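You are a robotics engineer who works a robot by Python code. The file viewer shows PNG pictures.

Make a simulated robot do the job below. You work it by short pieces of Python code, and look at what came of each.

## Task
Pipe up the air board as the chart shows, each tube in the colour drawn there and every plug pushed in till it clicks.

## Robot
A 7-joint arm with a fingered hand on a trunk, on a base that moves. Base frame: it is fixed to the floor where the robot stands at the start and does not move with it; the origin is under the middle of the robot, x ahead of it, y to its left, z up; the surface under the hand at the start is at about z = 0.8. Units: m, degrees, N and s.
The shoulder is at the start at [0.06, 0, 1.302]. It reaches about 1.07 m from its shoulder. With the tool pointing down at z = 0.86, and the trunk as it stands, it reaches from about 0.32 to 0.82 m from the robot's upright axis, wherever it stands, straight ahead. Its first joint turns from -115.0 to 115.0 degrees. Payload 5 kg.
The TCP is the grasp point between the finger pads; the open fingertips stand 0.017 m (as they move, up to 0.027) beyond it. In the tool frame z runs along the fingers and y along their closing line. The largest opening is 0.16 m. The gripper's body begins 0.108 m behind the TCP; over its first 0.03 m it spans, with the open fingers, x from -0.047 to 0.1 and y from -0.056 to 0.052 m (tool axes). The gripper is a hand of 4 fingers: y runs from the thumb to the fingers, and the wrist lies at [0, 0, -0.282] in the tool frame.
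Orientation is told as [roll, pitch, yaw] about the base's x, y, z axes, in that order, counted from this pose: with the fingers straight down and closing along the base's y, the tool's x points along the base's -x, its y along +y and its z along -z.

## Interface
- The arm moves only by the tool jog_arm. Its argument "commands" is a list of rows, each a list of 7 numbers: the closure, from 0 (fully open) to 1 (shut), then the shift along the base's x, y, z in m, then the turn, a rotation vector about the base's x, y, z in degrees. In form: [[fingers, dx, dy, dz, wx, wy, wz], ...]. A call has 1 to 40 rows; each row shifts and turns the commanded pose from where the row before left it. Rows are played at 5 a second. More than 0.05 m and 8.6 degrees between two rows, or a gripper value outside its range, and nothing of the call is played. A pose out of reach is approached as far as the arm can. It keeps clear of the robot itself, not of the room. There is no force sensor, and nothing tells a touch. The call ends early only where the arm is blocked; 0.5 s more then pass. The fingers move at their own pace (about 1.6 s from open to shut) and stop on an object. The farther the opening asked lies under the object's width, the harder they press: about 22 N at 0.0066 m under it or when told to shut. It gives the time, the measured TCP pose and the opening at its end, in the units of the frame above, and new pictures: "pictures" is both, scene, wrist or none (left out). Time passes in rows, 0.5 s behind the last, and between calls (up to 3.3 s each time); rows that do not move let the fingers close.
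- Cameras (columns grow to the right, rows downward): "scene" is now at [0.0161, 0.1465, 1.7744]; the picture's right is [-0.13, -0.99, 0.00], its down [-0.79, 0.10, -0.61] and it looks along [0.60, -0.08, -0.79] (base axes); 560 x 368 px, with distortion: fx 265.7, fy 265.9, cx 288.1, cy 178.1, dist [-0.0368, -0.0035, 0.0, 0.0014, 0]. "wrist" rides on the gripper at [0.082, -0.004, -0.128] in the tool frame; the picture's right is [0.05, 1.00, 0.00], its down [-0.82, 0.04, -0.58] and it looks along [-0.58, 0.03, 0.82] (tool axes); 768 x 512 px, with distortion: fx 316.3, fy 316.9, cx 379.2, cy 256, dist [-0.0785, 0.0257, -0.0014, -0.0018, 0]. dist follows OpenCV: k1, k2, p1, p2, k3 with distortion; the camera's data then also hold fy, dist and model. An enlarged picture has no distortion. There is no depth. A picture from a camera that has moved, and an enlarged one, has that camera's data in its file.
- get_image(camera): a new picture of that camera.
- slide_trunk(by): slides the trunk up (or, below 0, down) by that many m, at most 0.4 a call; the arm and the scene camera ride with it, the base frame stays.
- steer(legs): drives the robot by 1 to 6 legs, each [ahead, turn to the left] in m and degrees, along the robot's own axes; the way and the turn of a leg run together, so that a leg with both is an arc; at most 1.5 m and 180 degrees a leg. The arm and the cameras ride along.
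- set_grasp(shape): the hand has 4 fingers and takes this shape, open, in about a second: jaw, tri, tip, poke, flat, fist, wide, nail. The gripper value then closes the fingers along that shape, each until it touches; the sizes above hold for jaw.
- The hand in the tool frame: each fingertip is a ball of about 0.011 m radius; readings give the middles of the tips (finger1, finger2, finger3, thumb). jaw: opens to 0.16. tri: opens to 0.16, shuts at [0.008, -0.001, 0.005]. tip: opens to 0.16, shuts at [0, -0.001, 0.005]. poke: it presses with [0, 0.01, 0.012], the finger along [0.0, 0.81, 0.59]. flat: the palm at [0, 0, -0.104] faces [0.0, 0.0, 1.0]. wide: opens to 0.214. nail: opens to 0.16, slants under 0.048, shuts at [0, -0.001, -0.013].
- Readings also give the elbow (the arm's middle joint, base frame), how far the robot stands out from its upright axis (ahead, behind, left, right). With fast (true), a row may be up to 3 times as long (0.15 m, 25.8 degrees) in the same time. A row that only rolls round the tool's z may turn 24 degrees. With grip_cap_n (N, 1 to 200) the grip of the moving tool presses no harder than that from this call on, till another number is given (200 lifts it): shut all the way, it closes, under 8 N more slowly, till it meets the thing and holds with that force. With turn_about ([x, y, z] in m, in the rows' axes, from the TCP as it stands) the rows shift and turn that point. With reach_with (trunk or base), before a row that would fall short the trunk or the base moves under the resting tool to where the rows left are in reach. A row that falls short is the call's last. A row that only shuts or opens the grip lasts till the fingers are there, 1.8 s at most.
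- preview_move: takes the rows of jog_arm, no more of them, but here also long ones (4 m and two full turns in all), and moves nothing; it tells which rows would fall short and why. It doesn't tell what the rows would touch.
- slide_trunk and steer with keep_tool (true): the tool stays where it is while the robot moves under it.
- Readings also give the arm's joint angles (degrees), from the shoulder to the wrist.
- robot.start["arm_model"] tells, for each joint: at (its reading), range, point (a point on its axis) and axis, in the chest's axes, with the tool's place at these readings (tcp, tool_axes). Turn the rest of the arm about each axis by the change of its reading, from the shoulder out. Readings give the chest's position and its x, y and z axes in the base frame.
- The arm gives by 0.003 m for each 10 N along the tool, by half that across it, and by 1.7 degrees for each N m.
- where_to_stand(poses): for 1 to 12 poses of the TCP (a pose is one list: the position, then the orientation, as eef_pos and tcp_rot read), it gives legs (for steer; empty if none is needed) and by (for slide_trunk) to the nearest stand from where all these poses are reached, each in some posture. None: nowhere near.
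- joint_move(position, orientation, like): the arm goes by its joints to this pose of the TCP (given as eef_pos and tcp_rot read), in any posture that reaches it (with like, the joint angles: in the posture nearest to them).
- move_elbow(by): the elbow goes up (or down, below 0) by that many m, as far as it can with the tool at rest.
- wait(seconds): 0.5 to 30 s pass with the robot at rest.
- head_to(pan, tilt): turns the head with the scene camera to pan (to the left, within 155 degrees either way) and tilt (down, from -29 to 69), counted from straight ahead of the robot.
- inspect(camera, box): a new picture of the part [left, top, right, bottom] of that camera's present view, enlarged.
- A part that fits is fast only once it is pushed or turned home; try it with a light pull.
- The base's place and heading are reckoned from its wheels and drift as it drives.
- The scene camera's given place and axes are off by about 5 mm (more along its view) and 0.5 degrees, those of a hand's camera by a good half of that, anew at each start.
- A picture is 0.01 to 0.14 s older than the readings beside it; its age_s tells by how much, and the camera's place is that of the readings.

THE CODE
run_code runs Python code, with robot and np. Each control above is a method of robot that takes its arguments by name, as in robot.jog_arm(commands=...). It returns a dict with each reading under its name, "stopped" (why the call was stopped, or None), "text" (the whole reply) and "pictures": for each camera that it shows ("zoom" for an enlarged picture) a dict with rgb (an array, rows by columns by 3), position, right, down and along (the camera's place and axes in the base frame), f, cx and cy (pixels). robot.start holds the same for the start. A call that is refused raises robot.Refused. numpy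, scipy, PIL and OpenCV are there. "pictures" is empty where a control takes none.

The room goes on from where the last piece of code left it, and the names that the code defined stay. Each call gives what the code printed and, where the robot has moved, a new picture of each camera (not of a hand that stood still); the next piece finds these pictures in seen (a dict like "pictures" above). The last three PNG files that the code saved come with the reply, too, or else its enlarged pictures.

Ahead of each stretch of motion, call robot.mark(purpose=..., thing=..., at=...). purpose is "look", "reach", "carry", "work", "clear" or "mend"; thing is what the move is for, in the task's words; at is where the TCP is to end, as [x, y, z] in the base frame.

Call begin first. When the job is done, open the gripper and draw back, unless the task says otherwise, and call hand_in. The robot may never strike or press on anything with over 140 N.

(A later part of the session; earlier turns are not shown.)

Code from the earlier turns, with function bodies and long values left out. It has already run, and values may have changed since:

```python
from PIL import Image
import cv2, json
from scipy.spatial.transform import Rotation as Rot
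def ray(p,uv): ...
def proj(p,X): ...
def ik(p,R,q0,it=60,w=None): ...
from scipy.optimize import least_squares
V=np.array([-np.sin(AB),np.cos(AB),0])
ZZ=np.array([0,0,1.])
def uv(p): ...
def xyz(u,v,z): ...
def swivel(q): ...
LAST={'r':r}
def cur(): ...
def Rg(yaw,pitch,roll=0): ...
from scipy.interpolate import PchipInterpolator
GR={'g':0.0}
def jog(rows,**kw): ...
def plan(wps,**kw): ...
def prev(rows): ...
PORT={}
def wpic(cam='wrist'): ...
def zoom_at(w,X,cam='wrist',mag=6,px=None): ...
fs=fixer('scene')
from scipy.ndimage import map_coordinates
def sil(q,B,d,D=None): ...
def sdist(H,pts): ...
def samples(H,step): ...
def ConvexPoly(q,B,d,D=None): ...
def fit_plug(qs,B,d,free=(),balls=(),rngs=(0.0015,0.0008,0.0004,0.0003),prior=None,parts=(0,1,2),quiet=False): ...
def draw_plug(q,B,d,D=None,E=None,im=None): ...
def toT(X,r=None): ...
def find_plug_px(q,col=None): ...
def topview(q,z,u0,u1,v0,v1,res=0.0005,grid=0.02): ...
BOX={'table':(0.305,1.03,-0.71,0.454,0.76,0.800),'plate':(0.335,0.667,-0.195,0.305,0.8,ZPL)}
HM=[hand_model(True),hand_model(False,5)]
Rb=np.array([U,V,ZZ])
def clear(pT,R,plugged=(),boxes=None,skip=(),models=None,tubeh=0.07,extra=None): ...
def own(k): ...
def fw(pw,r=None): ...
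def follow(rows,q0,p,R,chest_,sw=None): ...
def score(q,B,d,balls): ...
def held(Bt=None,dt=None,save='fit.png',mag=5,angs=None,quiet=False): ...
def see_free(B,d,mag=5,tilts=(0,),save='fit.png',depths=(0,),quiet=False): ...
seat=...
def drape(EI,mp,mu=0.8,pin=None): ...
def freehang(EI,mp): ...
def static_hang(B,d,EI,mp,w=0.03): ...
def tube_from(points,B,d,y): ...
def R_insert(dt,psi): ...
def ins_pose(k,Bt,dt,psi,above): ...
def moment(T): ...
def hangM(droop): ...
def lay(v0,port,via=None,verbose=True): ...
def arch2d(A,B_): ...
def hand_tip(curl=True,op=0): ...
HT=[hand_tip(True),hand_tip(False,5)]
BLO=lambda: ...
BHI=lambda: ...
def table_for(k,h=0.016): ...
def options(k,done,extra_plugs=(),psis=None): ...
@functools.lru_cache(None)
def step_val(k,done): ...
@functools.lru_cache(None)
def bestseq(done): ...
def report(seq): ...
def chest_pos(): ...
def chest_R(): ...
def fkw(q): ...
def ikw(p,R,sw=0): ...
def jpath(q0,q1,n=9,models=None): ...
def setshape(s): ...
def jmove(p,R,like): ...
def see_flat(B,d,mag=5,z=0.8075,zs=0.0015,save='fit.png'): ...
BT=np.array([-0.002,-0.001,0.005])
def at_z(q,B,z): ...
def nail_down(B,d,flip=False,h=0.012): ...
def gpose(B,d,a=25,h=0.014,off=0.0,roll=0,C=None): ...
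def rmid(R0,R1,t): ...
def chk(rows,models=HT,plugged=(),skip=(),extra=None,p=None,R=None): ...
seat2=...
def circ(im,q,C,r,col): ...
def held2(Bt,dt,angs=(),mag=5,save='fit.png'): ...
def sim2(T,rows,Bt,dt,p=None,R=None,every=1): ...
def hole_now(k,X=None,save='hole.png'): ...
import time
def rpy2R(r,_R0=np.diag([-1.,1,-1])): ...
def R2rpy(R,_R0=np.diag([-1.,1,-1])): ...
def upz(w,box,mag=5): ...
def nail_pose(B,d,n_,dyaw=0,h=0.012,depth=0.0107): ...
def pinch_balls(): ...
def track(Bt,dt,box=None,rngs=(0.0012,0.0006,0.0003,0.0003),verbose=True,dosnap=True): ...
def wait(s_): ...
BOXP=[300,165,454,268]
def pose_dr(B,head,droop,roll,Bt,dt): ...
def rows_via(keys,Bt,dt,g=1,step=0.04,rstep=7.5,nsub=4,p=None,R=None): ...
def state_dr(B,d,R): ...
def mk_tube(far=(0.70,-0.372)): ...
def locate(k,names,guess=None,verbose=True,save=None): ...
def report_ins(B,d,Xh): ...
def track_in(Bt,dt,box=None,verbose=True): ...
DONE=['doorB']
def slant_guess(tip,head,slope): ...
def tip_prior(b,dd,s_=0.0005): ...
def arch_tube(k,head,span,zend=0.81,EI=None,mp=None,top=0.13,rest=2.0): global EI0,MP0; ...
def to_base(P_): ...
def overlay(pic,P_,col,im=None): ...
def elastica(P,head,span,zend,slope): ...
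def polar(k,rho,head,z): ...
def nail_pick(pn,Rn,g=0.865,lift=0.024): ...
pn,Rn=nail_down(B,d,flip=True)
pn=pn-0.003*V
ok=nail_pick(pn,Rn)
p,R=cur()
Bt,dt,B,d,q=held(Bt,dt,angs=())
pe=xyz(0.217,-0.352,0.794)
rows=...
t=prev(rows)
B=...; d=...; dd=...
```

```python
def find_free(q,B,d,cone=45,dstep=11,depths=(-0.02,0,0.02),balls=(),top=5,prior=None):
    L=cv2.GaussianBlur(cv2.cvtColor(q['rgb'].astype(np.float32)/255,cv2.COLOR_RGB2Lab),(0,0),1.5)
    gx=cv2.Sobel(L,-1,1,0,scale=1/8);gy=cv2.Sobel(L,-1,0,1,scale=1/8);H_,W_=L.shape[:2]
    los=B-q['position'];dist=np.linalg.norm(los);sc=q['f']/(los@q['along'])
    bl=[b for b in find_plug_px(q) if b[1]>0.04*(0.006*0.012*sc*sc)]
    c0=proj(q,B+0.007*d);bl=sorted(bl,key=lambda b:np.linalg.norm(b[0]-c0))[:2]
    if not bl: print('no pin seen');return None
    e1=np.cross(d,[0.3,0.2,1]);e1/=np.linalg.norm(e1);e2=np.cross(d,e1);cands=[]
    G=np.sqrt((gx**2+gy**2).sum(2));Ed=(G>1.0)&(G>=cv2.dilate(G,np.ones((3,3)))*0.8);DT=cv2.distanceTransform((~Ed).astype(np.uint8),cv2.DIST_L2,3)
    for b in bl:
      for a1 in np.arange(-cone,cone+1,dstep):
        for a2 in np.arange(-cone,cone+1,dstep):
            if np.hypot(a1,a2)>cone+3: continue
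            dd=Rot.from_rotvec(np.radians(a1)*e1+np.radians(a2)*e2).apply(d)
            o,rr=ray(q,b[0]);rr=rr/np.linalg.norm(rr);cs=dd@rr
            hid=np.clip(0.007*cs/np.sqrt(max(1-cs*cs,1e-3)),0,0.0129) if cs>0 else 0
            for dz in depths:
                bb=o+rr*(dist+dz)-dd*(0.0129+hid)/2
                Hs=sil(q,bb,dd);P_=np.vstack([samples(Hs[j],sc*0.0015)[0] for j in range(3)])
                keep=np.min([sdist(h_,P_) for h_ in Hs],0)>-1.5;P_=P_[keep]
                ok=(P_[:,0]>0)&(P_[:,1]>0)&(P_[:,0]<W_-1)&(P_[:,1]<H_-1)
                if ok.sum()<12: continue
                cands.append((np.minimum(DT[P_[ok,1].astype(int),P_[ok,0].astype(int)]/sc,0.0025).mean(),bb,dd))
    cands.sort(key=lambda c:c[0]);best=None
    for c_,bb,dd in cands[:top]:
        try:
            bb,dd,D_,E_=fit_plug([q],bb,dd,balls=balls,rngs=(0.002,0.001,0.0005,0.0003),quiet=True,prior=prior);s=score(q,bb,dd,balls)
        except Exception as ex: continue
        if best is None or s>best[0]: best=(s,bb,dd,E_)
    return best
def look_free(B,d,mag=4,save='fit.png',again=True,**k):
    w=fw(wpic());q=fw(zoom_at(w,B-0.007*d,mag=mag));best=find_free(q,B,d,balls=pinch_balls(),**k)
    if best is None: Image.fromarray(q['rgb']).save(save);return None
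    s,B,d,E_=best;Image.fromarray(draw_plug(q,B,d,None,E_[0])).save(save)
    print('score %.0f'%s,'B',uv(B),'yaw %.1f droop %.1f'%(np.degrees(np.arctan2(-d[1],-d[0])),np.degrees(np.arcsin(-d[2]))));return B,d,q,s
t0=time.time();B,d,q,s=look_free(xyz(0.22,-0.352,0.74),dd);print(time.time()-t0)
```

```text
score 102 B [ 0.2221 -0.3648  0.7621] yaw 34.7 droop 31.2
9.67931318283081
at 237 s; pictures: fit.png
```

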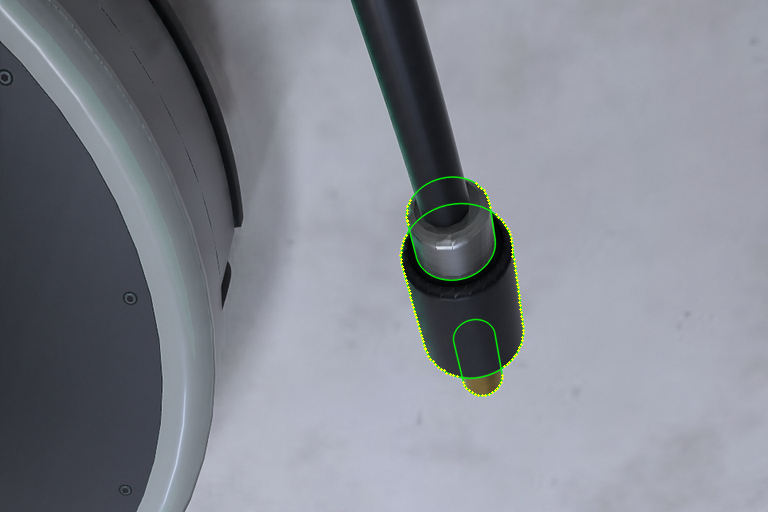

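```python
def smooth_rows(fn,g,step=0.04,rstep=7.5,fast=False,n0=200):
    """fn(s)->(p,R) for s in 0..1, g(s) closure; rows at an even pace, eased at both ends"""
    ss=np.linspace(0,1,n0);PR=[fn(s) for s in ss];P_=np.array([a for a,b in PR]);RR=Rot.from_matrix(np.array([b for a,b in PR]))
    dT=np.maximum(np.linalg.norm(np.diff(P_,axis=0),axis=1)/step,np.degrees((RR[1:]*RR[:-1].inv()).magnitude())/rstep)+1e-4;T_=np.r_[0,np.cumsum(dT)]
    n=int(np.ceil(T_[-1]))+(1 if T_[-1]>2 else 0);lim=(0.148,25.5) if fast else (0.0495,8.5)
    while True:
        w=np.ones(n)
        if n>3: w[0]=w[-1]=0.5
        s_=np.interp(np.r_[0,np.cumsum(w)]/w.sum()*T_[-1],T_,ss);Q=[fn(s) for s in s_]
        rows=[[float(np.clip(g(s_[i+1]),0,1))]+list(map(float,Q[i+1][0]-Q[i][0]))+list(map(float,Rot.from_matrix(Q[i+1][1]@Q[i][1].T).as_rotvec(degrees=True))) for i in range(n)]
        A=np.array(rows)
        if np.linalg.norm(A[:,1:4],axis=1).max()<lim[0] and np.linalg.norm(A[:,4:],axis=1).max()<lim[1]: return rows
        n+=1
def yt(R):
    """split tool axes into a swing of the tool's z from straight down and a yaw"""
    z=R[:,2];ax=np.cross(-ZZ,z);sw=ax/(np.linalg.norm(ax)+1e-12)*np.arctan2(np.linalg.norm(ax),-z[2]);Rv=Rot.from_rotvec(-sw).as_matrix()@R
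    return sw[:2],np.degrees(np.arctan2(-Rv[1,0],-Rv[0,0]))
def ty(sw,yaw): return Rot.from_rotvec([sw[0],sw[1],0]).as_matrix()@Rg(yaw,0)
def route(wps,p=None,R=None,g=None,**k):
    """wps: (pos, R or (swing,yaw) or None, closure or None, optional turn direction); yaw is unwrapped to the nearest unless a tuple gives it"""
    if p is None: p,R=cur()
    g=GR['g'] if g is None else g;sw,yw=yt(R);K=[np.r_[p,sw,yw,g]]
    for w_ in wps:
        if isinstance(w_[1],tuple): sw,yw=w_[1]
        else:
            sw,y2=yt(w_[1]);yw=yw+(y2-yw+180)%360-180
        K.append(np.r_[w_[0],sw,yw,w_[2]])
    K=np.array(K);D_=np.diff(K,axis=0);t_=np.r_[0,np.cumsum(np.maximum(np.linalg.norm(D_[:,:3],axis=1)/k.get('step',0.04),np.hypot(np.degrees(np.linalg.norm(D_[:,3:5],axis=1)),D_[:,5])/k.get('rstep',7.5))+0.2)];f=PchipInterpolator(t_/t_[-1],K)
    return smooth_rows(lambda s:(f(s)[:3],ty(f(s)[3:5],f(s)[5])),lambda s:f(s)[6],**k)
def best_grasp(B,d,a,h=0.0175,rolls=range(-10,26,5),extra=None):
    o=[]
    for ro in rolls:
        pg,Rgp=gpose(B,d,a,h=h,roll=ro);o.append((round(clear(uv(pg),Rgp,models=HT,extra=extra)[0]*1e3,1),ro))
    print('a',a,o);return max(o)[1]
for a in (17,19,21): ro=best_grasp(B,d,a)
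pg,Rgp=gpose(B,d,19,h=0.0175,roll=5);swg,ywg=yt(Rgp);print(uv(pg),np.degrees(swg),ywg)
p,R=cur()
rows=route([(xyz(0.205,-0.355,0.835),((0,0),-125),0.3),(xyz(0.21,-0.36,0.85),(0.1*swg,-40),0.7),(pg-0.03*Rgp[:,2]+0.01*Rgp[:,0],(0.75*swg,ywg-12),0.8),(pg,(swg,ywg),0.85)],rstep=15,fast=True)
print(robot.preview_move(commands=rows)['text']);chk(rows);print(len(rows));print(follow(rows,LAST['r']['joint angles'],*cur(),chest_pos())[::3].round(0))
```

```text
a 17 [(np.float64(-3.6), -10), (np.float64(0.9), -5), (np.float64(5.0), 0), (np.float64(0.1), 5), (np.float64(-5.1), 10), (np.float64(-8.2), 15), (np.float64(-10.8), 20), (np.float64(-13.2), 25)]
a 19 [(np.float64(-0.8), -10), (np.float64(3.1), -5), (np.float64(6.7), 0), (np.float64(2.1), 5), (np.float64(-3.6), 10), (np.float64(-7.1), 15), (np.float64(-9.8), 20), (np.float64(-12.2), 25)]
a 21 [(np.float64(1.4), -10), (np.float64(4.6), -5), (np.float64(8.9), 0), (np.float64(4.0), 5), (np.float64(-2.0), 10), (np.float64(-6.0), 15), (np.float64(-8.7), 20), (np.float64(-11.3), 25)]
[ 0.2378 -0.3594  0.7764] [-21.2125  33.7445] 38.83167602228467
would fall short: row 9, 10, 11, 12, 13, 14, 15 (row 9: joint 7 at its end (1 is at the shoulder); short by 0.003 m and 14.0 degrees; another posture of the arm reaches the last pose; with reach_with the robot looks for a place from which the rows are in reach)
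fingertips at the last pose, as now bent (base frame): [[0.251, -0.182, 0.815], [0.278, -0.201, 0.778], [0.286, -0.151, 0.777], [0.389, -0.345, 0.766]]
33 26 25 25 28 29 30 29 26 17 8 8 15 14 2 ('thumb', 'table')
15
[[  53.   68.   14.  111.   99.  -15.  -76.    1.]
 [  63.   65.   23.  115.  100.  -24. -123.    1.]
 [  67.   67.   29.  115.  102.  -33. -166.    1.]
 [ 104.  140.   86.  111.   93. -143. -172.    0.]
 [  77.  138.   93.   91.  120. -164. -172.    0.]]
at 237 s; pictures: scene, wrist
```

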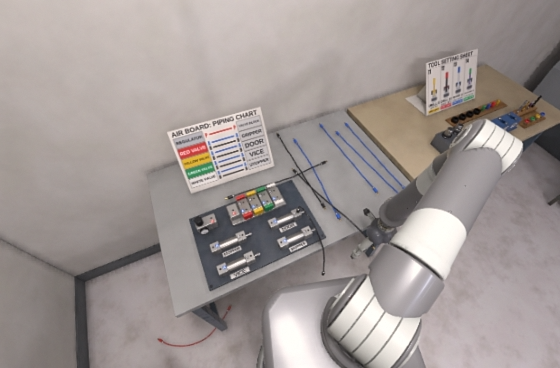

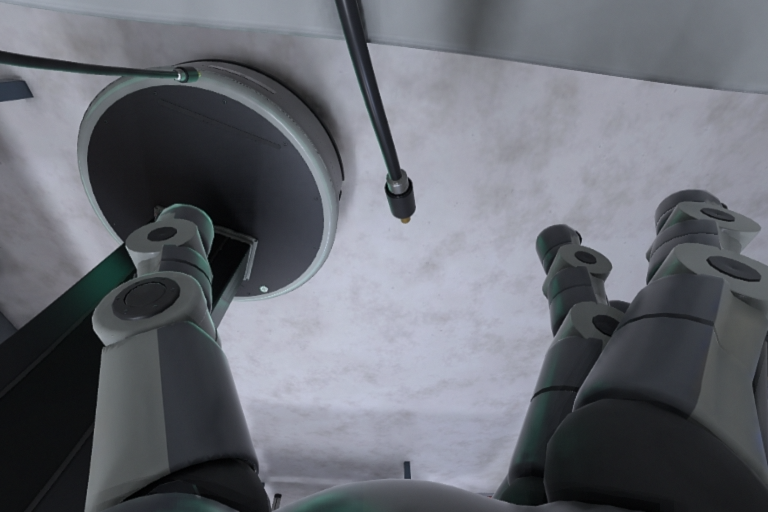

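```python
pg,Rgp=gpose(B,d,18,h=0.0175,roll=0)
p,R=cur();p1=xyz(0.205,-0.35,0.85);R1=Rg(-135,0)
rows=route([(p1,R1,0.75)],step=0.02);prev(rows)
qa=follow(rows,LAST['r']['joint angles'],*cur(),chest_pos())[-1,:7]
p2=pg-0.035*Rgp[:,2]+0.025*Rgp[:,0]
qb,ok=ik(p2-chest_pos(),Rgp,np.array([30,80,-10,95,-20,45,-150.]));print(qa.round(0),qb.round(0),ok,uv(p2))
jpath(qa,qb,models=HT)
```

```text
5 rows: every row is in reach
fingertips at the last pose, as now bent (base frame): [[0.41, -0.338, 0.864], [0.365, -0.335, 0.843], [0.368, -0.381, 0.864], [0.236, -0.205, 0.845]]
[ 59.  63.  19. 117. 102. -20. -97.] [   3.   81.  -19.   86.  -27.   52. -137.] True [ 0.2415 -0.3579  0.8191]
[ 0.21 -0.35  0.85] [  -0.   -0. -135.] clear 0.044 f1 table elbow [ 0.08 -0.34  1.51]
[ 0.25 -0.36  0.83] [   5.    2. -115.] clear 0.023 f3 table elbow [ 0.12 -0.34  1.49]
[ 0.29 -0.35  0.81] [  8.   3. -93.] clear -0.001 f2 table elbow [ 0.16 -0.32  1.48]
[ 0.32 -0.33  0.8 ] [  9.   4. -71.] clear -0.017 f2 table elbow [ 0.2  -0.3   1.46]
[ 0.32 -0.3   0.78] [  8.   6. -48.] clear -0.024 f2 table elbow [ 0.23 -0.28  1.44]
[ 0.3  -0.28  0.77] [  6.  11. -26.] clear -0.027 f3 table elbow [ 0.27 -0.25  1.43]
[ 0.27 -0.29  0.77] [ 3. 18. -5.] clear -0.028 f3 table elbow [ 0.3  -0.22  1.41]
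[ 0.25 -0.31  0.79] [ 1. 28. 15.] clear -0.003 f3 table elbow [ 0.32 -0.18  1.4 ]
[ 0.24 -0.36  0.82] [ 0. 41. 35.] clear 0.032 f3 table elbow [ 0.34 -0.14  1.39]
at 237 s; pictures: scene, wrist
```

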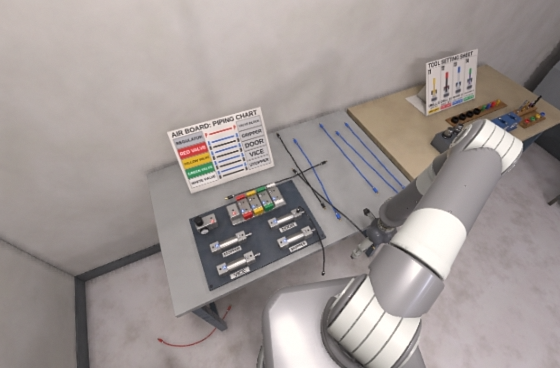

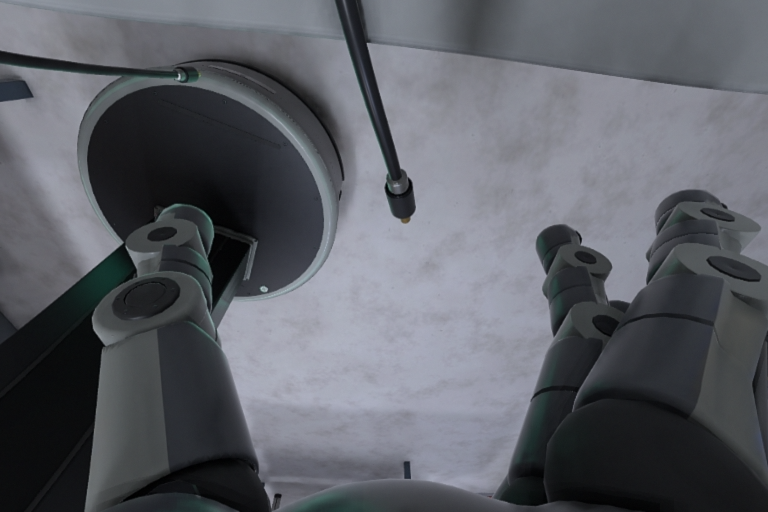

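```python
def jclear(q0,q1,n=13,models=HT,extra=None,plugged=()):
    o=[]
    for t in np.linspace(0,1,n):
        p_,R_,ps=fkw((1-t)*np.array(q0)+t*np.array(q1));o.append((clear(uv(p_),R_,plugged,models=models,extra=extra)[0],uv(p_)[2]))
    return np.min(o,0)
swg,ywg=yt(Rgp);p,R=cur()
# plain jog paths that pass the wrist's straight posture
for lean in (10,20,-10):
  for side in (0,15,-15):
    az=np.array([0.78,-0.62]);lf=np.array([0.62,0.78])
    sw=-np.radians(lean)*lf+np.radians(side)*az
    rows=route([(xyz(0.205,-0.355,0.845),(sw*0.7,-135),0.3),(xyz(0.21,-0.36,0.86),(sw,-90),0.6),(xyz(0.21,-0.36,0.86),(0.2*swg,-40),0.7),(pg-0.03*Rgp[:,2]+0.01*Rgp[:,0],(0.75*swg,ywg-12),0.8),(pg,(swg,ywg),0.85)],rstep=8)
    print(lean,side,len(rows),robot.preview_move(commands=rows[:40])['text'][:90].split('\n')[0])
for sw_ in (-25,-10):
  for up in (0.05,0.08):
    p2=pg+[0,0,up]+0.03*Rgp[:,0];R2=ty(0.5*swg,ywg-20)
    for qb in ikw(p2,R2,sw_):
        if qb[5]>0: print(sw_,up,qb.round(0),jclear(qa,qb).round(3))
print(swivel(qa))
```

```text
10 0 27 every row is in reach
10 15 28 every row is in reach
10 -15 28 every row is in reach
20 0 28 every row is in reach
20 15 29 every row is in reach
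20 -15 29 every row is in reach
-10 0 27 would fall short: row 16, 17, 18, 19, 20, 21, 22, 23, 24, 25, 26, 27 (row 16: the arm woul
-10 15 28 would fall short: row 17, 18, 19, 20, 21, 22, 23, 24, 25, 26, 27, 28 (row 17: the arm woul
-10 -15 27 would fall short: row 17, 18, 19, 20, 21, 22, 23, 24, 25, 26, 27 (row 17: the arm would me
-25 0.05 [ 50.  69.  24. 106. -88.  51. -86.] [0.032 0.842]
-25 0.08 [ 51.  65.  25. 108. -86.  52. -88.] [0.044 0.85 ]
-10 0.05 [ 37.  65.  10. 106. -69.  38. -90.] [0.022 0.838]
-10 0.08 [ 38.  61.  10. 108. -67.  39. -92.] [0.041 0.85 ]
-19.57522422192384
at 237 s; pictures: scene, wrist
```

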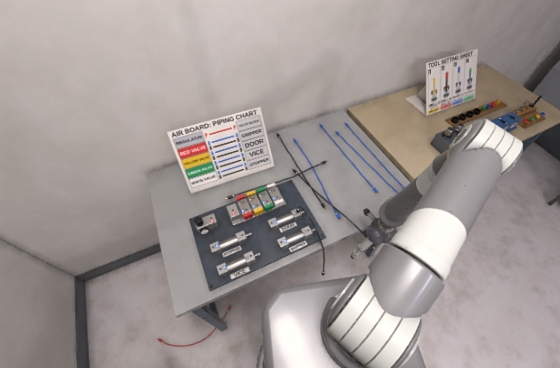

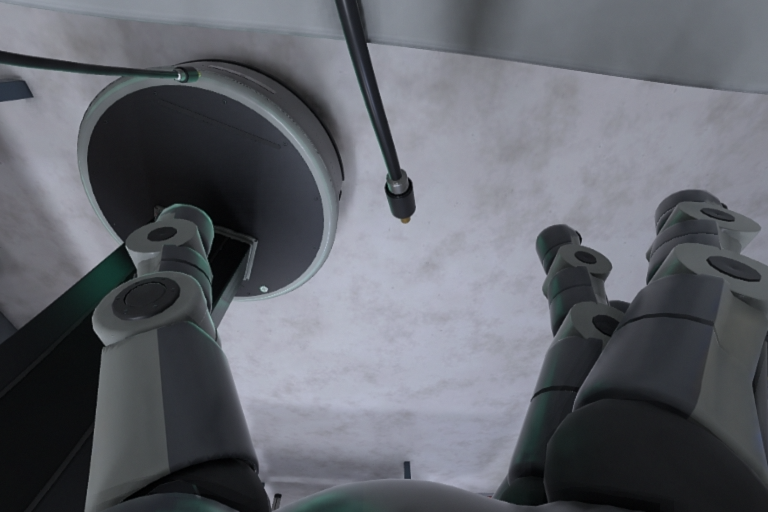

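```python
robot.mark(purpose='reach',thing='second black tube, near plug',at=list(map(float,pg)))
sw=-np.radians(10)*lf
rows=route([(xyz(0.205,-0.355,0.845),(sw*0.7,-135),0.3),(xyz(0.21,-0.36,0.86),(sw,-90),0.6),(xyz(0.21,-0.36,0.86),(0.2*swg,-40),0.75),(pg-0.025*Rgp[:,2]+0.014*Rgp[:,0],(0.75*swg,ywg-12),0.8),(pg,(swg,ywg),0.82)],rstep=8)
t=prev(rows);c=chk(rows)
if 'every row' in t and c>0.002:
    r=jog(rows,grip_cap_n=12)
    B,d,q,s=look_free(B,d,mag=5,cone=22,depths=(0,));Bt=toT(B);dt=cur()[1].T@d;seat2(Bt,dt)
```

```text
27 rows: every row is in reach
fingertips at the last pose, as now bent (base frame): [[0.254, -0.175, 0.806], [0.281, -0.198, 0.771], [0.291, -0.148, 0.767], [0.385, -0.348, 0.773]]
37 39 47 50 51 53 55 56 56 53 50 45 41 38 35 31 27 22 16 11 9 5 11 14 14 7 5 ('f3', 'table')
t 242.8 stop None uvz [ 0.2354 -0.3595  0.7756] rot [-0.2, 40.7, 34.4] open 0.0273 q [0.7, 88.2, -22.5, 80.4, -18.7, 50.8, -140.8] chest [-0.076, 0.0006, 1.3609]
score 125 B [ 0.2245 -0.3618  0.7609] yaw 35.0 droop 31.3
a 18.0 skew -0.3 h 13.0 offset [-3.2  2.   1. ]
at 243 s; pictures: scene, wrist, fit.png
```

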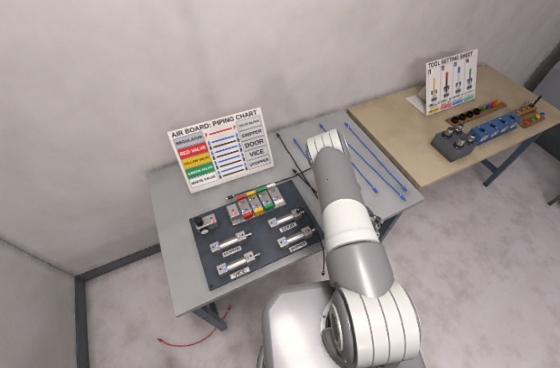

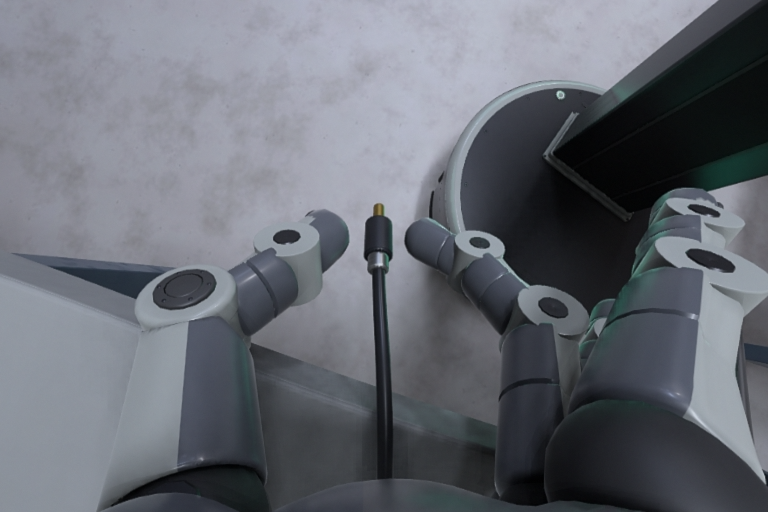

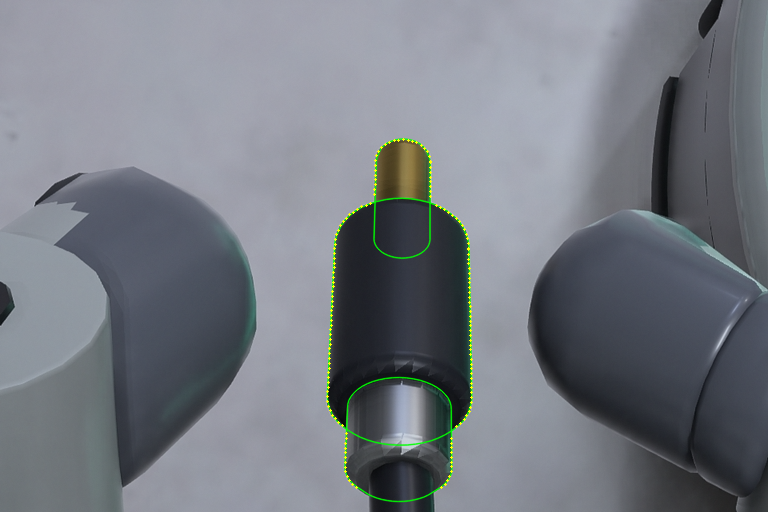

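```python
def centre_grip(Bt,dt,h=0.0172,tol=0.0005,cap=22,g=0.87):
    for i in range(3):
        hh=(Bt-BT)@dt;off=Bt-hh*dt-BT;n=np.cross([0,1,0],dt);sk=np.degrees(np.arcsin(dt[1]))
        if i and abs(off@n-0.0001)<tol and abs(hh-h)<0.0009 and abs(off[1]-0.0005)<0.002 and abs(sk)<3: break
        p,R=cur();B_=p+R@Bt;d_=R@dt
        d0=dt*[1,0,1];d0/=np.linalg.norm(d0);ax=np.cross(d0,dt);Rn=R@Rot.from_rotvec(ax).as_matrix() if abs(sk)>1.5 else R
        pn=B_-h*d_-Rn@(BT+[0,0.0005,0]+0.0001*n)
        jog(plan([(pn,Rn,g)],step=0.01,rstep=5),grip_cap_n=12)
        Bt,dt,B_,d_,q,s,o_=track(toT(B_),cur()[1].T@d_)
    jog([[1,0,0,0,0,0,0]],grip_cap_n=cap)
    return track(Bt,dt)
Bt,dt,B,d,q,s,off=centre_grip(Bt,dt)
Image.fromarray(draw_plug(q,B,d,None,q['E'])).save('fit.png')
ws=fs(wpic('scene'));qs=fs(zoom_at(ws,xyz(0.6,-0.25,0.81),cam='scene',mag=3.5));Image.fromarray(topview(qs,0.805,0.3,0.95,-0.55,0.15,res=0.0008,grid=0.05)).save('c.png')
```

```text
t 243.5 stop None uvz [ 0.2385 -0.3582  0.7745] rot [-0.1, 40.8, 34.4] open 0.0215 q [0.4, 88.3, -22.3, 79.8, -18.9, 51.5, -140.7] chest [-0.076, 0.0006, 1.3609]
t 243.5 sc 124 a 18.0 skew -0.3 h 17.25 off -0.25 y 0.71 open 0.0215
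t 244.8 stop None uvz [ 0.2388 -0.3582  0.7743] rot [-0.1, 40.8, 34.4] open 0.0106 q [0.4, 88.4, -22.3, 79.7, -18.9, 51.6, -140.7] chest [-0.0759, 0.0006, 1.3609]
t 244.8 sc 72 a 17.7 skew -2.4 h 15.92 off 0.14 y 2.16 open 0.0106
at 245 s; pictures: scene, wrist, fit.png, c.png
```

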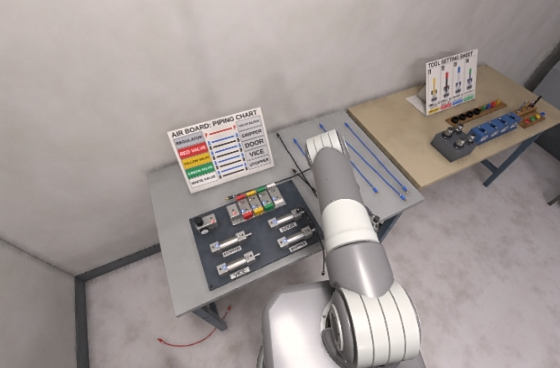

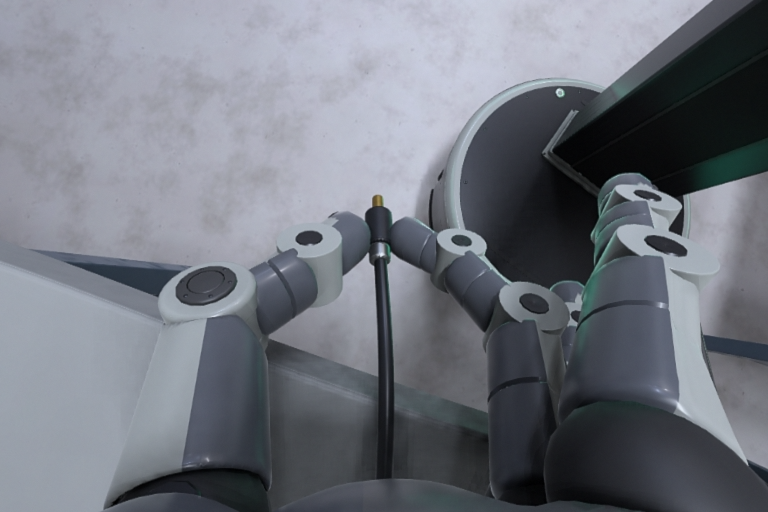

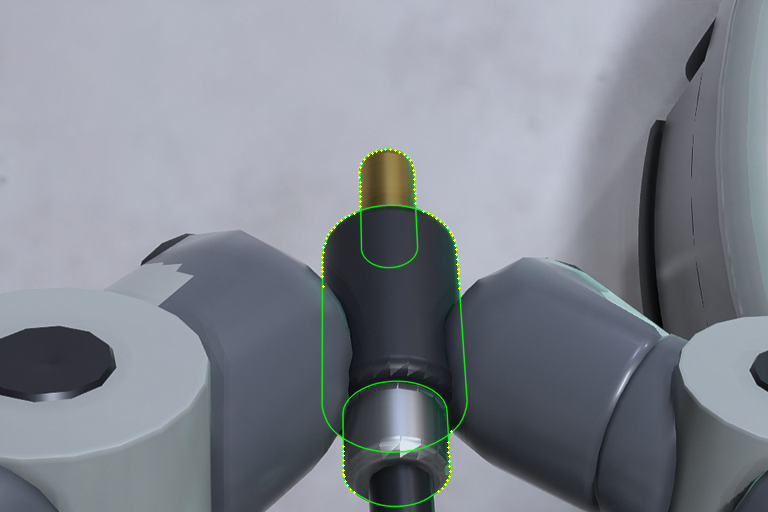

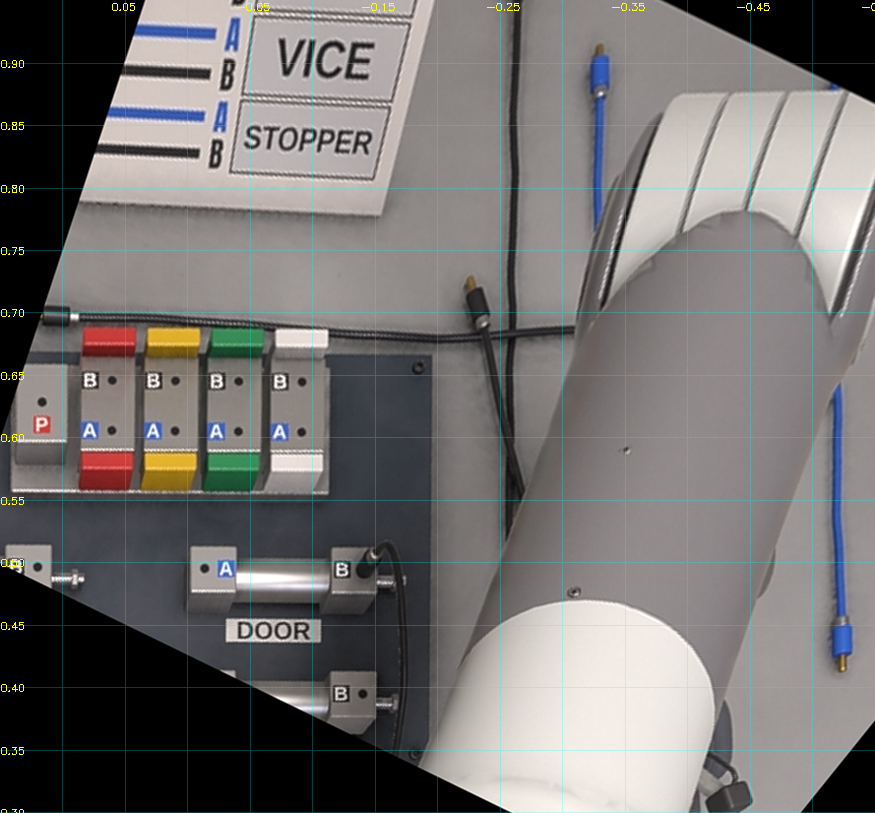

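```python
def mk_from(pts_):
    T=tube_from(np.array(pts_),uv(B),Rb@d,Rb@cur()[1][:,1]);return T
k1pts=[[0.303,-0.338,0.804],[0.42,-0.30,0.806],[0.55,-0.262,0.806],[0.72,-0.226,0.807]]
T=arch_tube('doorB',-170,0.42,zend=0.85,top=0.1,rest=3);HANG=T.pts();HANG=PchipInterpolator(np.arange(len(HANG)),HANG)(np.linspace(0,len(HANG)-1,60))
p,R=cur();k0=state_dr(B,d,R);print(k0[1:])
Xh=PORT['grnB'].copy()
def plot_paths(lst,name='a.png',rng_=(0.15,1.0,-0.65,0.4),res=0.0012):
    u0,u1,v0,v1=rng_;im=np.full((int((u1-u0)/res),int((v1-v0)/res),3),255,np.uint8);px=lambda P_:np.c_[(v1-P_[:,1])/res,(u1-P_[:,0])/res].astype(np.int32)
    for b in BOX.values():
        c=px(np.array([[b[0],b[2]],[b[1],b[3]]]));cv2.rectangle(im,tuple(map(int,c[0])),tuple(map(int,c[1])),(150,150,150),1)
    for P_,col in lst:
        c=px(P_);cv2.polylines(im,[c],False,col,1,cv2.LINE_AA)
        for x,zz in zip(c,P_[:,2]): cv2.circle(im,tuple(map(int,x)),max(1,int((zz-0.8)*30)),col,1)
    Image.fromarray(im).save(name)
lst=[(HANG,(0,0,0))]
for name,keys,col in [('direct',[k0,(xyz(0.26,-0.35,0.86),12,35,8),(xyz(0.44,-0.20,0.98),-15,70,35),(xyz(0.58,-0.045,0.95),-55,88,60),(Xh+[0,0,0.023],-60,90,62)],(255,0,0)),
                  ('left first',[k0,(xyz(0.26,-0.34,0.87),10,35,8),(xyz(0.34,-0.10,0.99),-20,65,35),(xyz(0.52,0.0,0.97),-45,85,50),(Xh+[0,0,0.023],-55,90,57)],(0,150,0))]:
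    rows=rows_via(keys,Bt,dt);print(name);prev(rows);chk(rows,skip=own('grnB'),extra=HANG,plugged=['doorB'])
    P_=sim2(mk_from(k1pts),rows,Bt,dt);lst.append((P_,col))
plot_paths(lst)
```

```text
(np.float64(19.298808244500425), np.float64(31.429820776934065), np.float64(-1.5430261658309854))
direct
18 rows: every row is in reach
fingertips at the last pose, as now bent (base frame): [[0.522, 0.249, 0.9], [0.581, 0.175, 0.899], [0.577, 0.265, 0.917], [0.591, 0.145, 0.901]]
13 35 55 76 75 72 67 69 77 83 71 64 68 82 103 76 40 23 ('f3', 'table')
hinge mNm [ 7.  8.  8.  7.  6.  6.  8.  9.  8.  6.  5.  4.  2.  0. -2. -3. -5. -8. -9.]
other [  0.   0.   0.  -1.  -1.  -3.  -6. -11. -11. -12. -12. -13. -14. -14. -14. -13. -10. -10. -10.]
end [ 0.735 -0.206  0.807] [ 0.98  0.22 -0.  ] top [ 0.568 -0.085  0.979]
left first
20 rows: every row is in reach
fingertips at the last pose, as now bent (base frame): [[0.522, 0.249, 0.9], [0.581, 0.175, 0.9], [0.577, 0.265, 0.917], [0.591, 0.145, 0.901]]
9 29 54 76 76 74 81 96 89 84 85 87 94 101 105 110 106 74 41 23 ('f3', 'table')
hinge mNm [ 6.  7.  9. 11. 11. 12. 12. 13. 13. 16. 17. 14. 11.  9.  6.  4.  0. -3. -6. -7. -8.]
other [  1.   1.   0.  -1.  -3.  -4.  -6.  -6.  -7.  -9. -11. -11. -10.  -9.  -9. -12. -13. -13. -11. -10. -10.]
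end [ 0.739 -0.218  0.807] [ 0.99  0.16 -0.  ] top [ 0.569 -0.086  0.978]
at 245 s; pictures: scene, wrist, a.png
```

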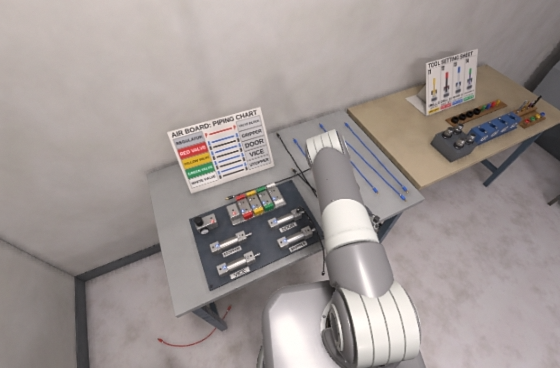

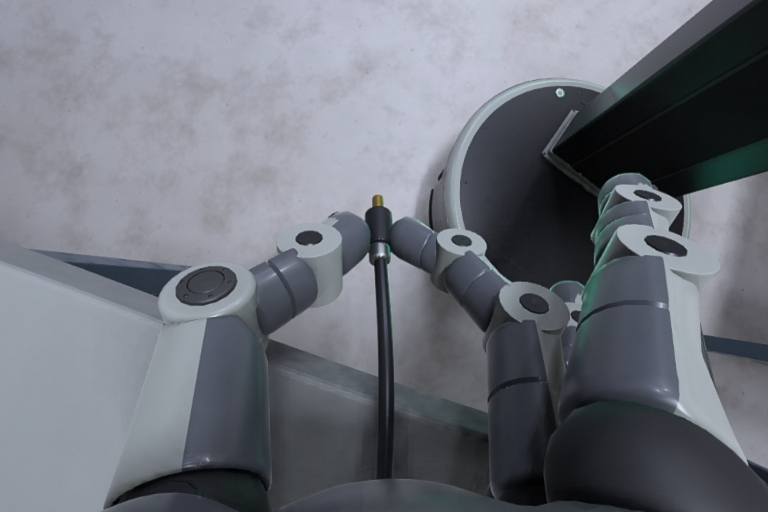

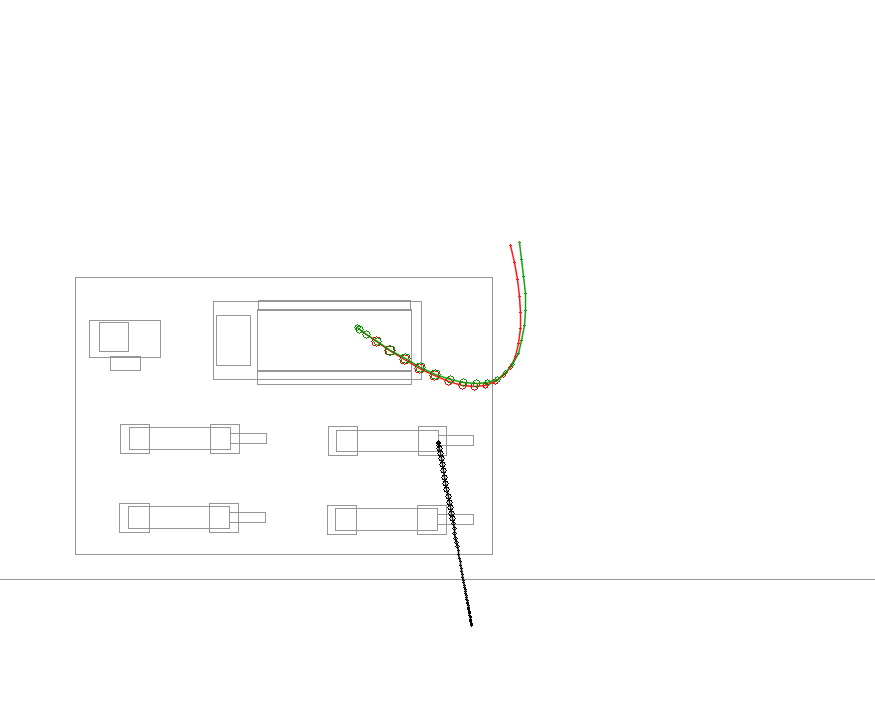

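```python
for psi in (-20,-10,-5,0,10):
    pi_,Ri=ins_pose('grnB',Bt,dt,psi,0);print(psi,[ '%.1f %s %s'%(c[0]*1e3,c[1],c[2]) for c in [clear(uv(pi_),Ri,skip=own('grnB'),models=[{nm:H_[nm]} for H_ in HT]) for nm in ('f1','f2','f3','thumb')]])
keys=[k0,(xyz(0.26,-0.35,0.86),12,35,6),(xyz(0.44,-0.20,0.98),-15,70,30),(xyz(0.58,-0.045,0.95),-55,88,52),(Xh+[0,0,0.023],-60,90,55)]
rows=rows_via(keys,Bt,dt);t=prev(rows);c=chk(rows,skip=own('grnB'),extra=HANG,plugged=['doorB'])
def near_ports(k,n=7): return sorted([j for j in PORT if j not in DONE],key=lambda j:np.linalg.norm(PORT[j]-PORT[k]))[:n]
if 'every row' in t:
    robot.mark(purpose='carry',thing='black tube plug to green valve port B',at=list(map(float,ins_pose('grnB',Bt,dt,-5,0.023)[0])))
    r=jog(rows,grip_cap_n=22)
    Bt,dt,B,d,q,s,off=track(Bt,dt);wait(0.5);Bt,dt,B,d,q,s,off=track(Bt,dt)
    Image.fromarray(draw_plug(q,B,d,None,q['E'])).save('fit.png')
    Xh=locate('grnB',near_ports('grnB',8)+['doorA'],Xh);report_ins(B,d,Xh)
```

```text
-20 ['1.6 f1 valves', '6.0 f2 bcap', '20.1 f3 bcap', '17.5 thumb bcap']
-10 ['1.6 f1 valves', '9.2 f2 bcap', '10.3 f3 bcap', '14.5 thumb bcap']
-5 ['1.6 f1 valves', '10.8 f2 bcap', '8.0 f3 bcap', '13.0 thumb bcap']
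0 ['1.6 f1 valves', '12.4 f2 bcap', '7.9 f3 bcap', '11.4 thumb bcap']
10 ['1.6 f1 valves', '14.7 f2 bcap', '10.9 f3 bcap', '7.5 thumb bcap']
18 rows: every row is in reach
fingertips at the last pose, as now bent (base frame): [[0.533, 0.256, 0.9], [0.582, 0.175, 0.9], [0.589, 0.265, 0.917], [0.589, 0.145, 0.901]]
12 34 54 74 69 68 62 65 74 82 70 64 67 80 99 78 41 23 ('f3', 'table')
t 249.3 stop None uvz [ 0.6062 -0.0278  0.9043] rot [2.6, -18.0, 12.4] open 0.0106 q [-13.4, 59.5, 0.5, 98.9, 25.5, 4.6, -116.5] chest [-0.0764, 0.0014, 1.3607]
t 249.3 sc 40 a 23.5 skew -3.2 h 17.54 off -0.70 y 2.13 open 0.0106
t 249.8 sc 45 a 24.6 skew -3.3 h 17.04 off -0.74 y 2.13 open 0.0106
seen [('grnB', np.float64(3.6)), ('grnA', np.float64(3.55)), ('yelB', np.float64(3.58)), ('whtB', np.float64(3.62)), ('yelA', np.float64(3.47)), ('whtA', np.float64(3.59)), ('redB', np.float64(3.5)), ('redA', np.float64(3.46))] shift [ 0.48  1.31 -0.09] rot [-0.2   0.04 -0.05] sd [0.16 0.06 0.2 ] chi 28.1
tip-hole fwd -1.33 left 0.23 up 9.60 | tilt pin fwd -6.6 left 0.0 | gap 22.41
at 250 s; pictures: scene, wrist, fit.png
```

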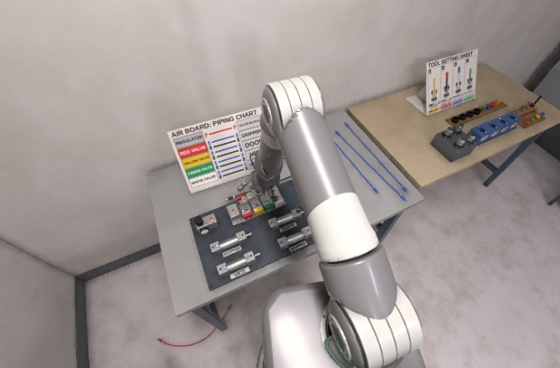

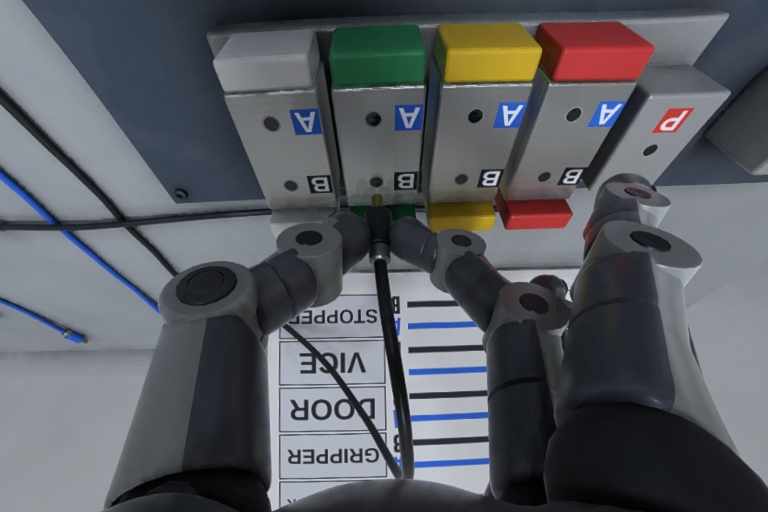

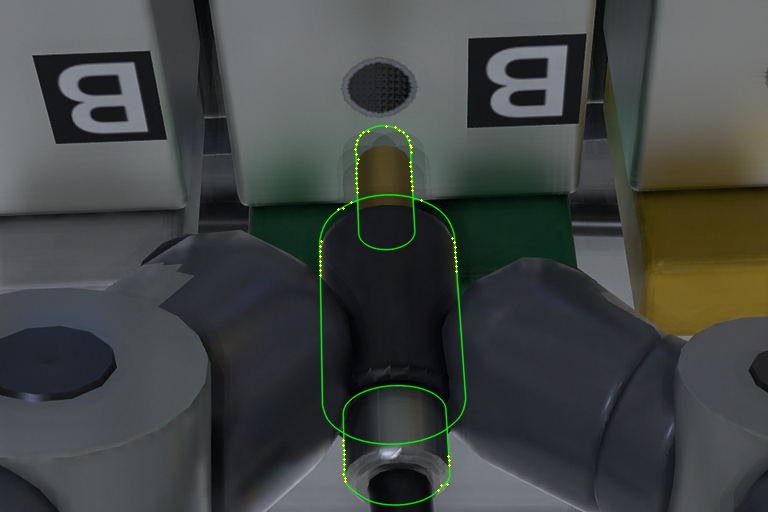

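```python
def edges(q,B,d,rng_,D=None,balls=(),parts=(0,1,2)):
    Hs=sil(q,B,d,D);sc=q['f']/((B-q['position'])@q['along'])
    if '_ch' not in q:
        f_=cv2.GaussianBlur(q['rgb'].astype(np.float32),(0,0),1.0)
        q['_lab']=cv2.cvtColor(f_/255,cv2.COLOR_RGB2Lab)*np.array([1,1.5,1.5],np.float32)
        q['_ch']=(f_[...,0]*0.6+f_[...,1]*0.4-f_[...,2])
    L=q['_lab'];out=[];t=np.arange(-rng_*sc-1.5,rng_*sc+1.6,0.5)
    for j in parts:
        P,N=samples(Hs[j],sc*0.0005);ok=np.ones(len(P),bool)
        for k in range(3):
            if k!=j: ok&=sdist(Hs[k],P)>sc*0.0004
        if j==2: ok&=sdist(ConvexPoly(q,B,d,D),P)>sc*0.0005
        for X,rad in balls:
            ok&=np.linalg.norm(P-proj(q,X),axis=1)>rad*q['f']/((X-q['position'])@q['along'])
        ok&=(P[:,0]>12)&(P[:,1]>12)&(P[:,0]<L.shape[1]-12)&(P[:,1]<L.shape[0]-12)
        pts=[]
        if ok.any():
            P,N=P[ok],N[ok];co=[P[:,1,None]+t*N[:,1,None],P[:,0,None]+t*N[:,0,None]]
            v=np.array([map_coordinates(L[...,c],co,order=1,mode='nearest') for c in range(3)]);dv=np.gradient(v,axis=2);G=np.linalg.norm(dv,axis=0);thr=0.9
            if j==0:
                Gc=np.maximum(-np.gradient(map_coordinates(q['_ch'],co,order=1,mode='nearest'),axis=1),0)
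                G=np.where(cv2.dilate(Gc,np.ones((1,5)))>1.2,G,0)+Gc*0.5;thr=1.2
            elif j==1 and PLUG['col']=='k':
                G=np.where((cv2.erode(v[0],np.ones((1,11)))<24)&(dv[0]>-0.3),G,0);thr=0.6
            elif j==1:
                ch=(np.abs(dv[2]) if PLUG['col']=='b' else np.abs(dv[1]));G=np.where(cv2.dilate(ch,np.ones((1,5)))>0.8,G,0)
            for p_,n_,g in zip(P,N,G):
                i=g.argmax()
                if 1<i<len(t)-2 and g[i]>thr:
                    de=0.5*(g[i-1]-g[i+1])/(g[i-1]-2*g[i]+g[i+1]-1e-9) if min(g[i-1],g[i+1])>0 else 0;pts.append(p_+(t[i]+0.5*de)*n_)
        out.append((j,np.array(pts).reshape(-1,2)))
    return out
PLUG={'col':'k'}
a_=np.radians(18);dt=np.array([np.sin(a_),-0.05,np.cos(a_)]);dt/=np.linalg.norm(dt);Bt=BT+0.016*dt+[0,0.0021,0]
for i in range(2): Bt,dt,B,d,q,s,off=track(Bt,dt);report_ins(B,d,Xh)
Image.fromarray(draw_plug(q,B,d,None,q['E'])).save('fit.png')
z=robot.inspect(camera='scene',box=[200,110,370,222])['pictures']['zoom'];Image.fromarray(z['rgb']).save('b.png')
```

```text
t 249.8 sc 51 a 19.9 skew -3.0 h 17.54 off -1.93 y 2.19 open 0.0106
tip-hole fwd 2.30 left -0.04 up 8.95 | tilt pin fwd -1.9 left -0.3 | gap 21.84
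t 249.8 sc 51 a 19.9 skew -3.0 h 17.50 off -1.88 y 2.19 open 0.0106
tip-hole fwd 2.25 left -0.04 up 8.99 | tilt pin fwd -1.9 left -0.3 | gap 21.89
at 250 s; pictures: fit.png, b.png
```

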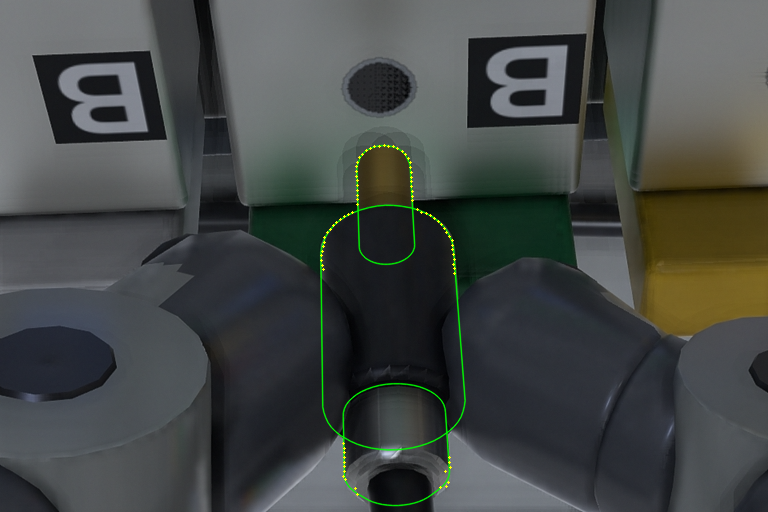

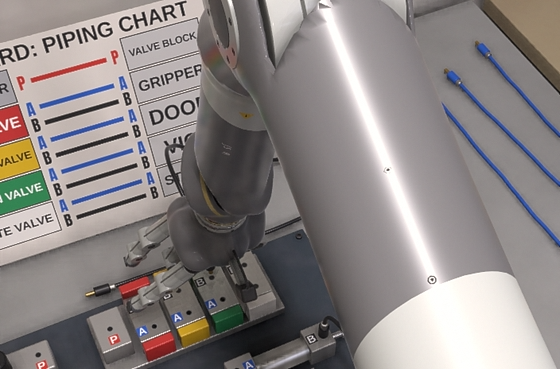

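```python
def held_pose(x,off0):
    a,sk=np.radians(x[1]),np.radians(x[2]);dt=np.array([np.sin(a)*np.cos(sk),np.sin(sk),np.cos(a)*np.cos(sk)]);n=np.array([np.cos(a),0,-np.sin(a)])
    return BT+[0,x[3]*1e-3,0]+off0*n+x[0]*1e-3*dt,dt
def trk(parts=(0,1,2),verbose=True,hs=(0,),as_=(0,),box=None):
    """HELD: x=[h mm,a,skew,y mm], off; the plug's axis is kept on the pinch line"""
    q=fw(robot.inspect(camera='wrist',box=box or BOXP)['pictures']['zoom']);p,R=cur();balls=pinch_balls();x0=np.array(HELD['x'],float);best=None
    def W(x): b,dd=held_pose(x,HELD['off']);return p+R@b,R@dd
    for dh in hs:
      for da in as_:
        x=x0+[dh,da,0,0]
        for rg in (0.001,0.0005,0.0003):
            E_=edges(q,*W(x),rg,None,balls,parts)
            def f(y):
                Hs=sil(q,*W(y));return np.concatenate([sdist(Hs[j],p_) for j,p_ in E_ if len(p_)]+[(y-x0)/[3,5,3,1.5]])
            x=least_squares(f,x+1e-3,loss='cauchy',diff_step=None,x_scale=[1,2,2,1]).x
        s=score(q,*W(x),balls)
        if best is None or s>best[0]: best=(s,x,E_)
    s,x,E_=best;HELD['x']=x;B,d=W(x);q['E']=E_;HELD.update(q=q,B=B,d=d,s=s);HELD['Bt'],HELD['dt']=held_pose(x,HELD['off'])
    if verbose: print('t %.1f sc %.0f n %s h %.2f a %.1f skew %.1f y %.2f'%(LAST['r']['clock'],s,[len(p_) for j,p_ in E_],*x))
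    return B,d
def savefit(name='fit.png'): Image.fromarray(draw_plug(HELD['q'],HELD['B'],HELD['d'],None,HELD['q']['E'])).save(name)
HELD=dict(x=[15.9,17.7,-2.4,2.16],off=0.0001)
B,d=trk(as_=(0,3));report_ins(B,d,Xh);savefit()
```

```text
t 249.8 sc 45 n [32, 34, 17] h 15.89 a 19.1 skew -3.1 y 2.09
tip-hole fwd 0.70 left 0.06 up 10.77 | tilt pin fwd -1.2 left -0.4 | gap 23.66
at 250 s; pictures: fit.png
```

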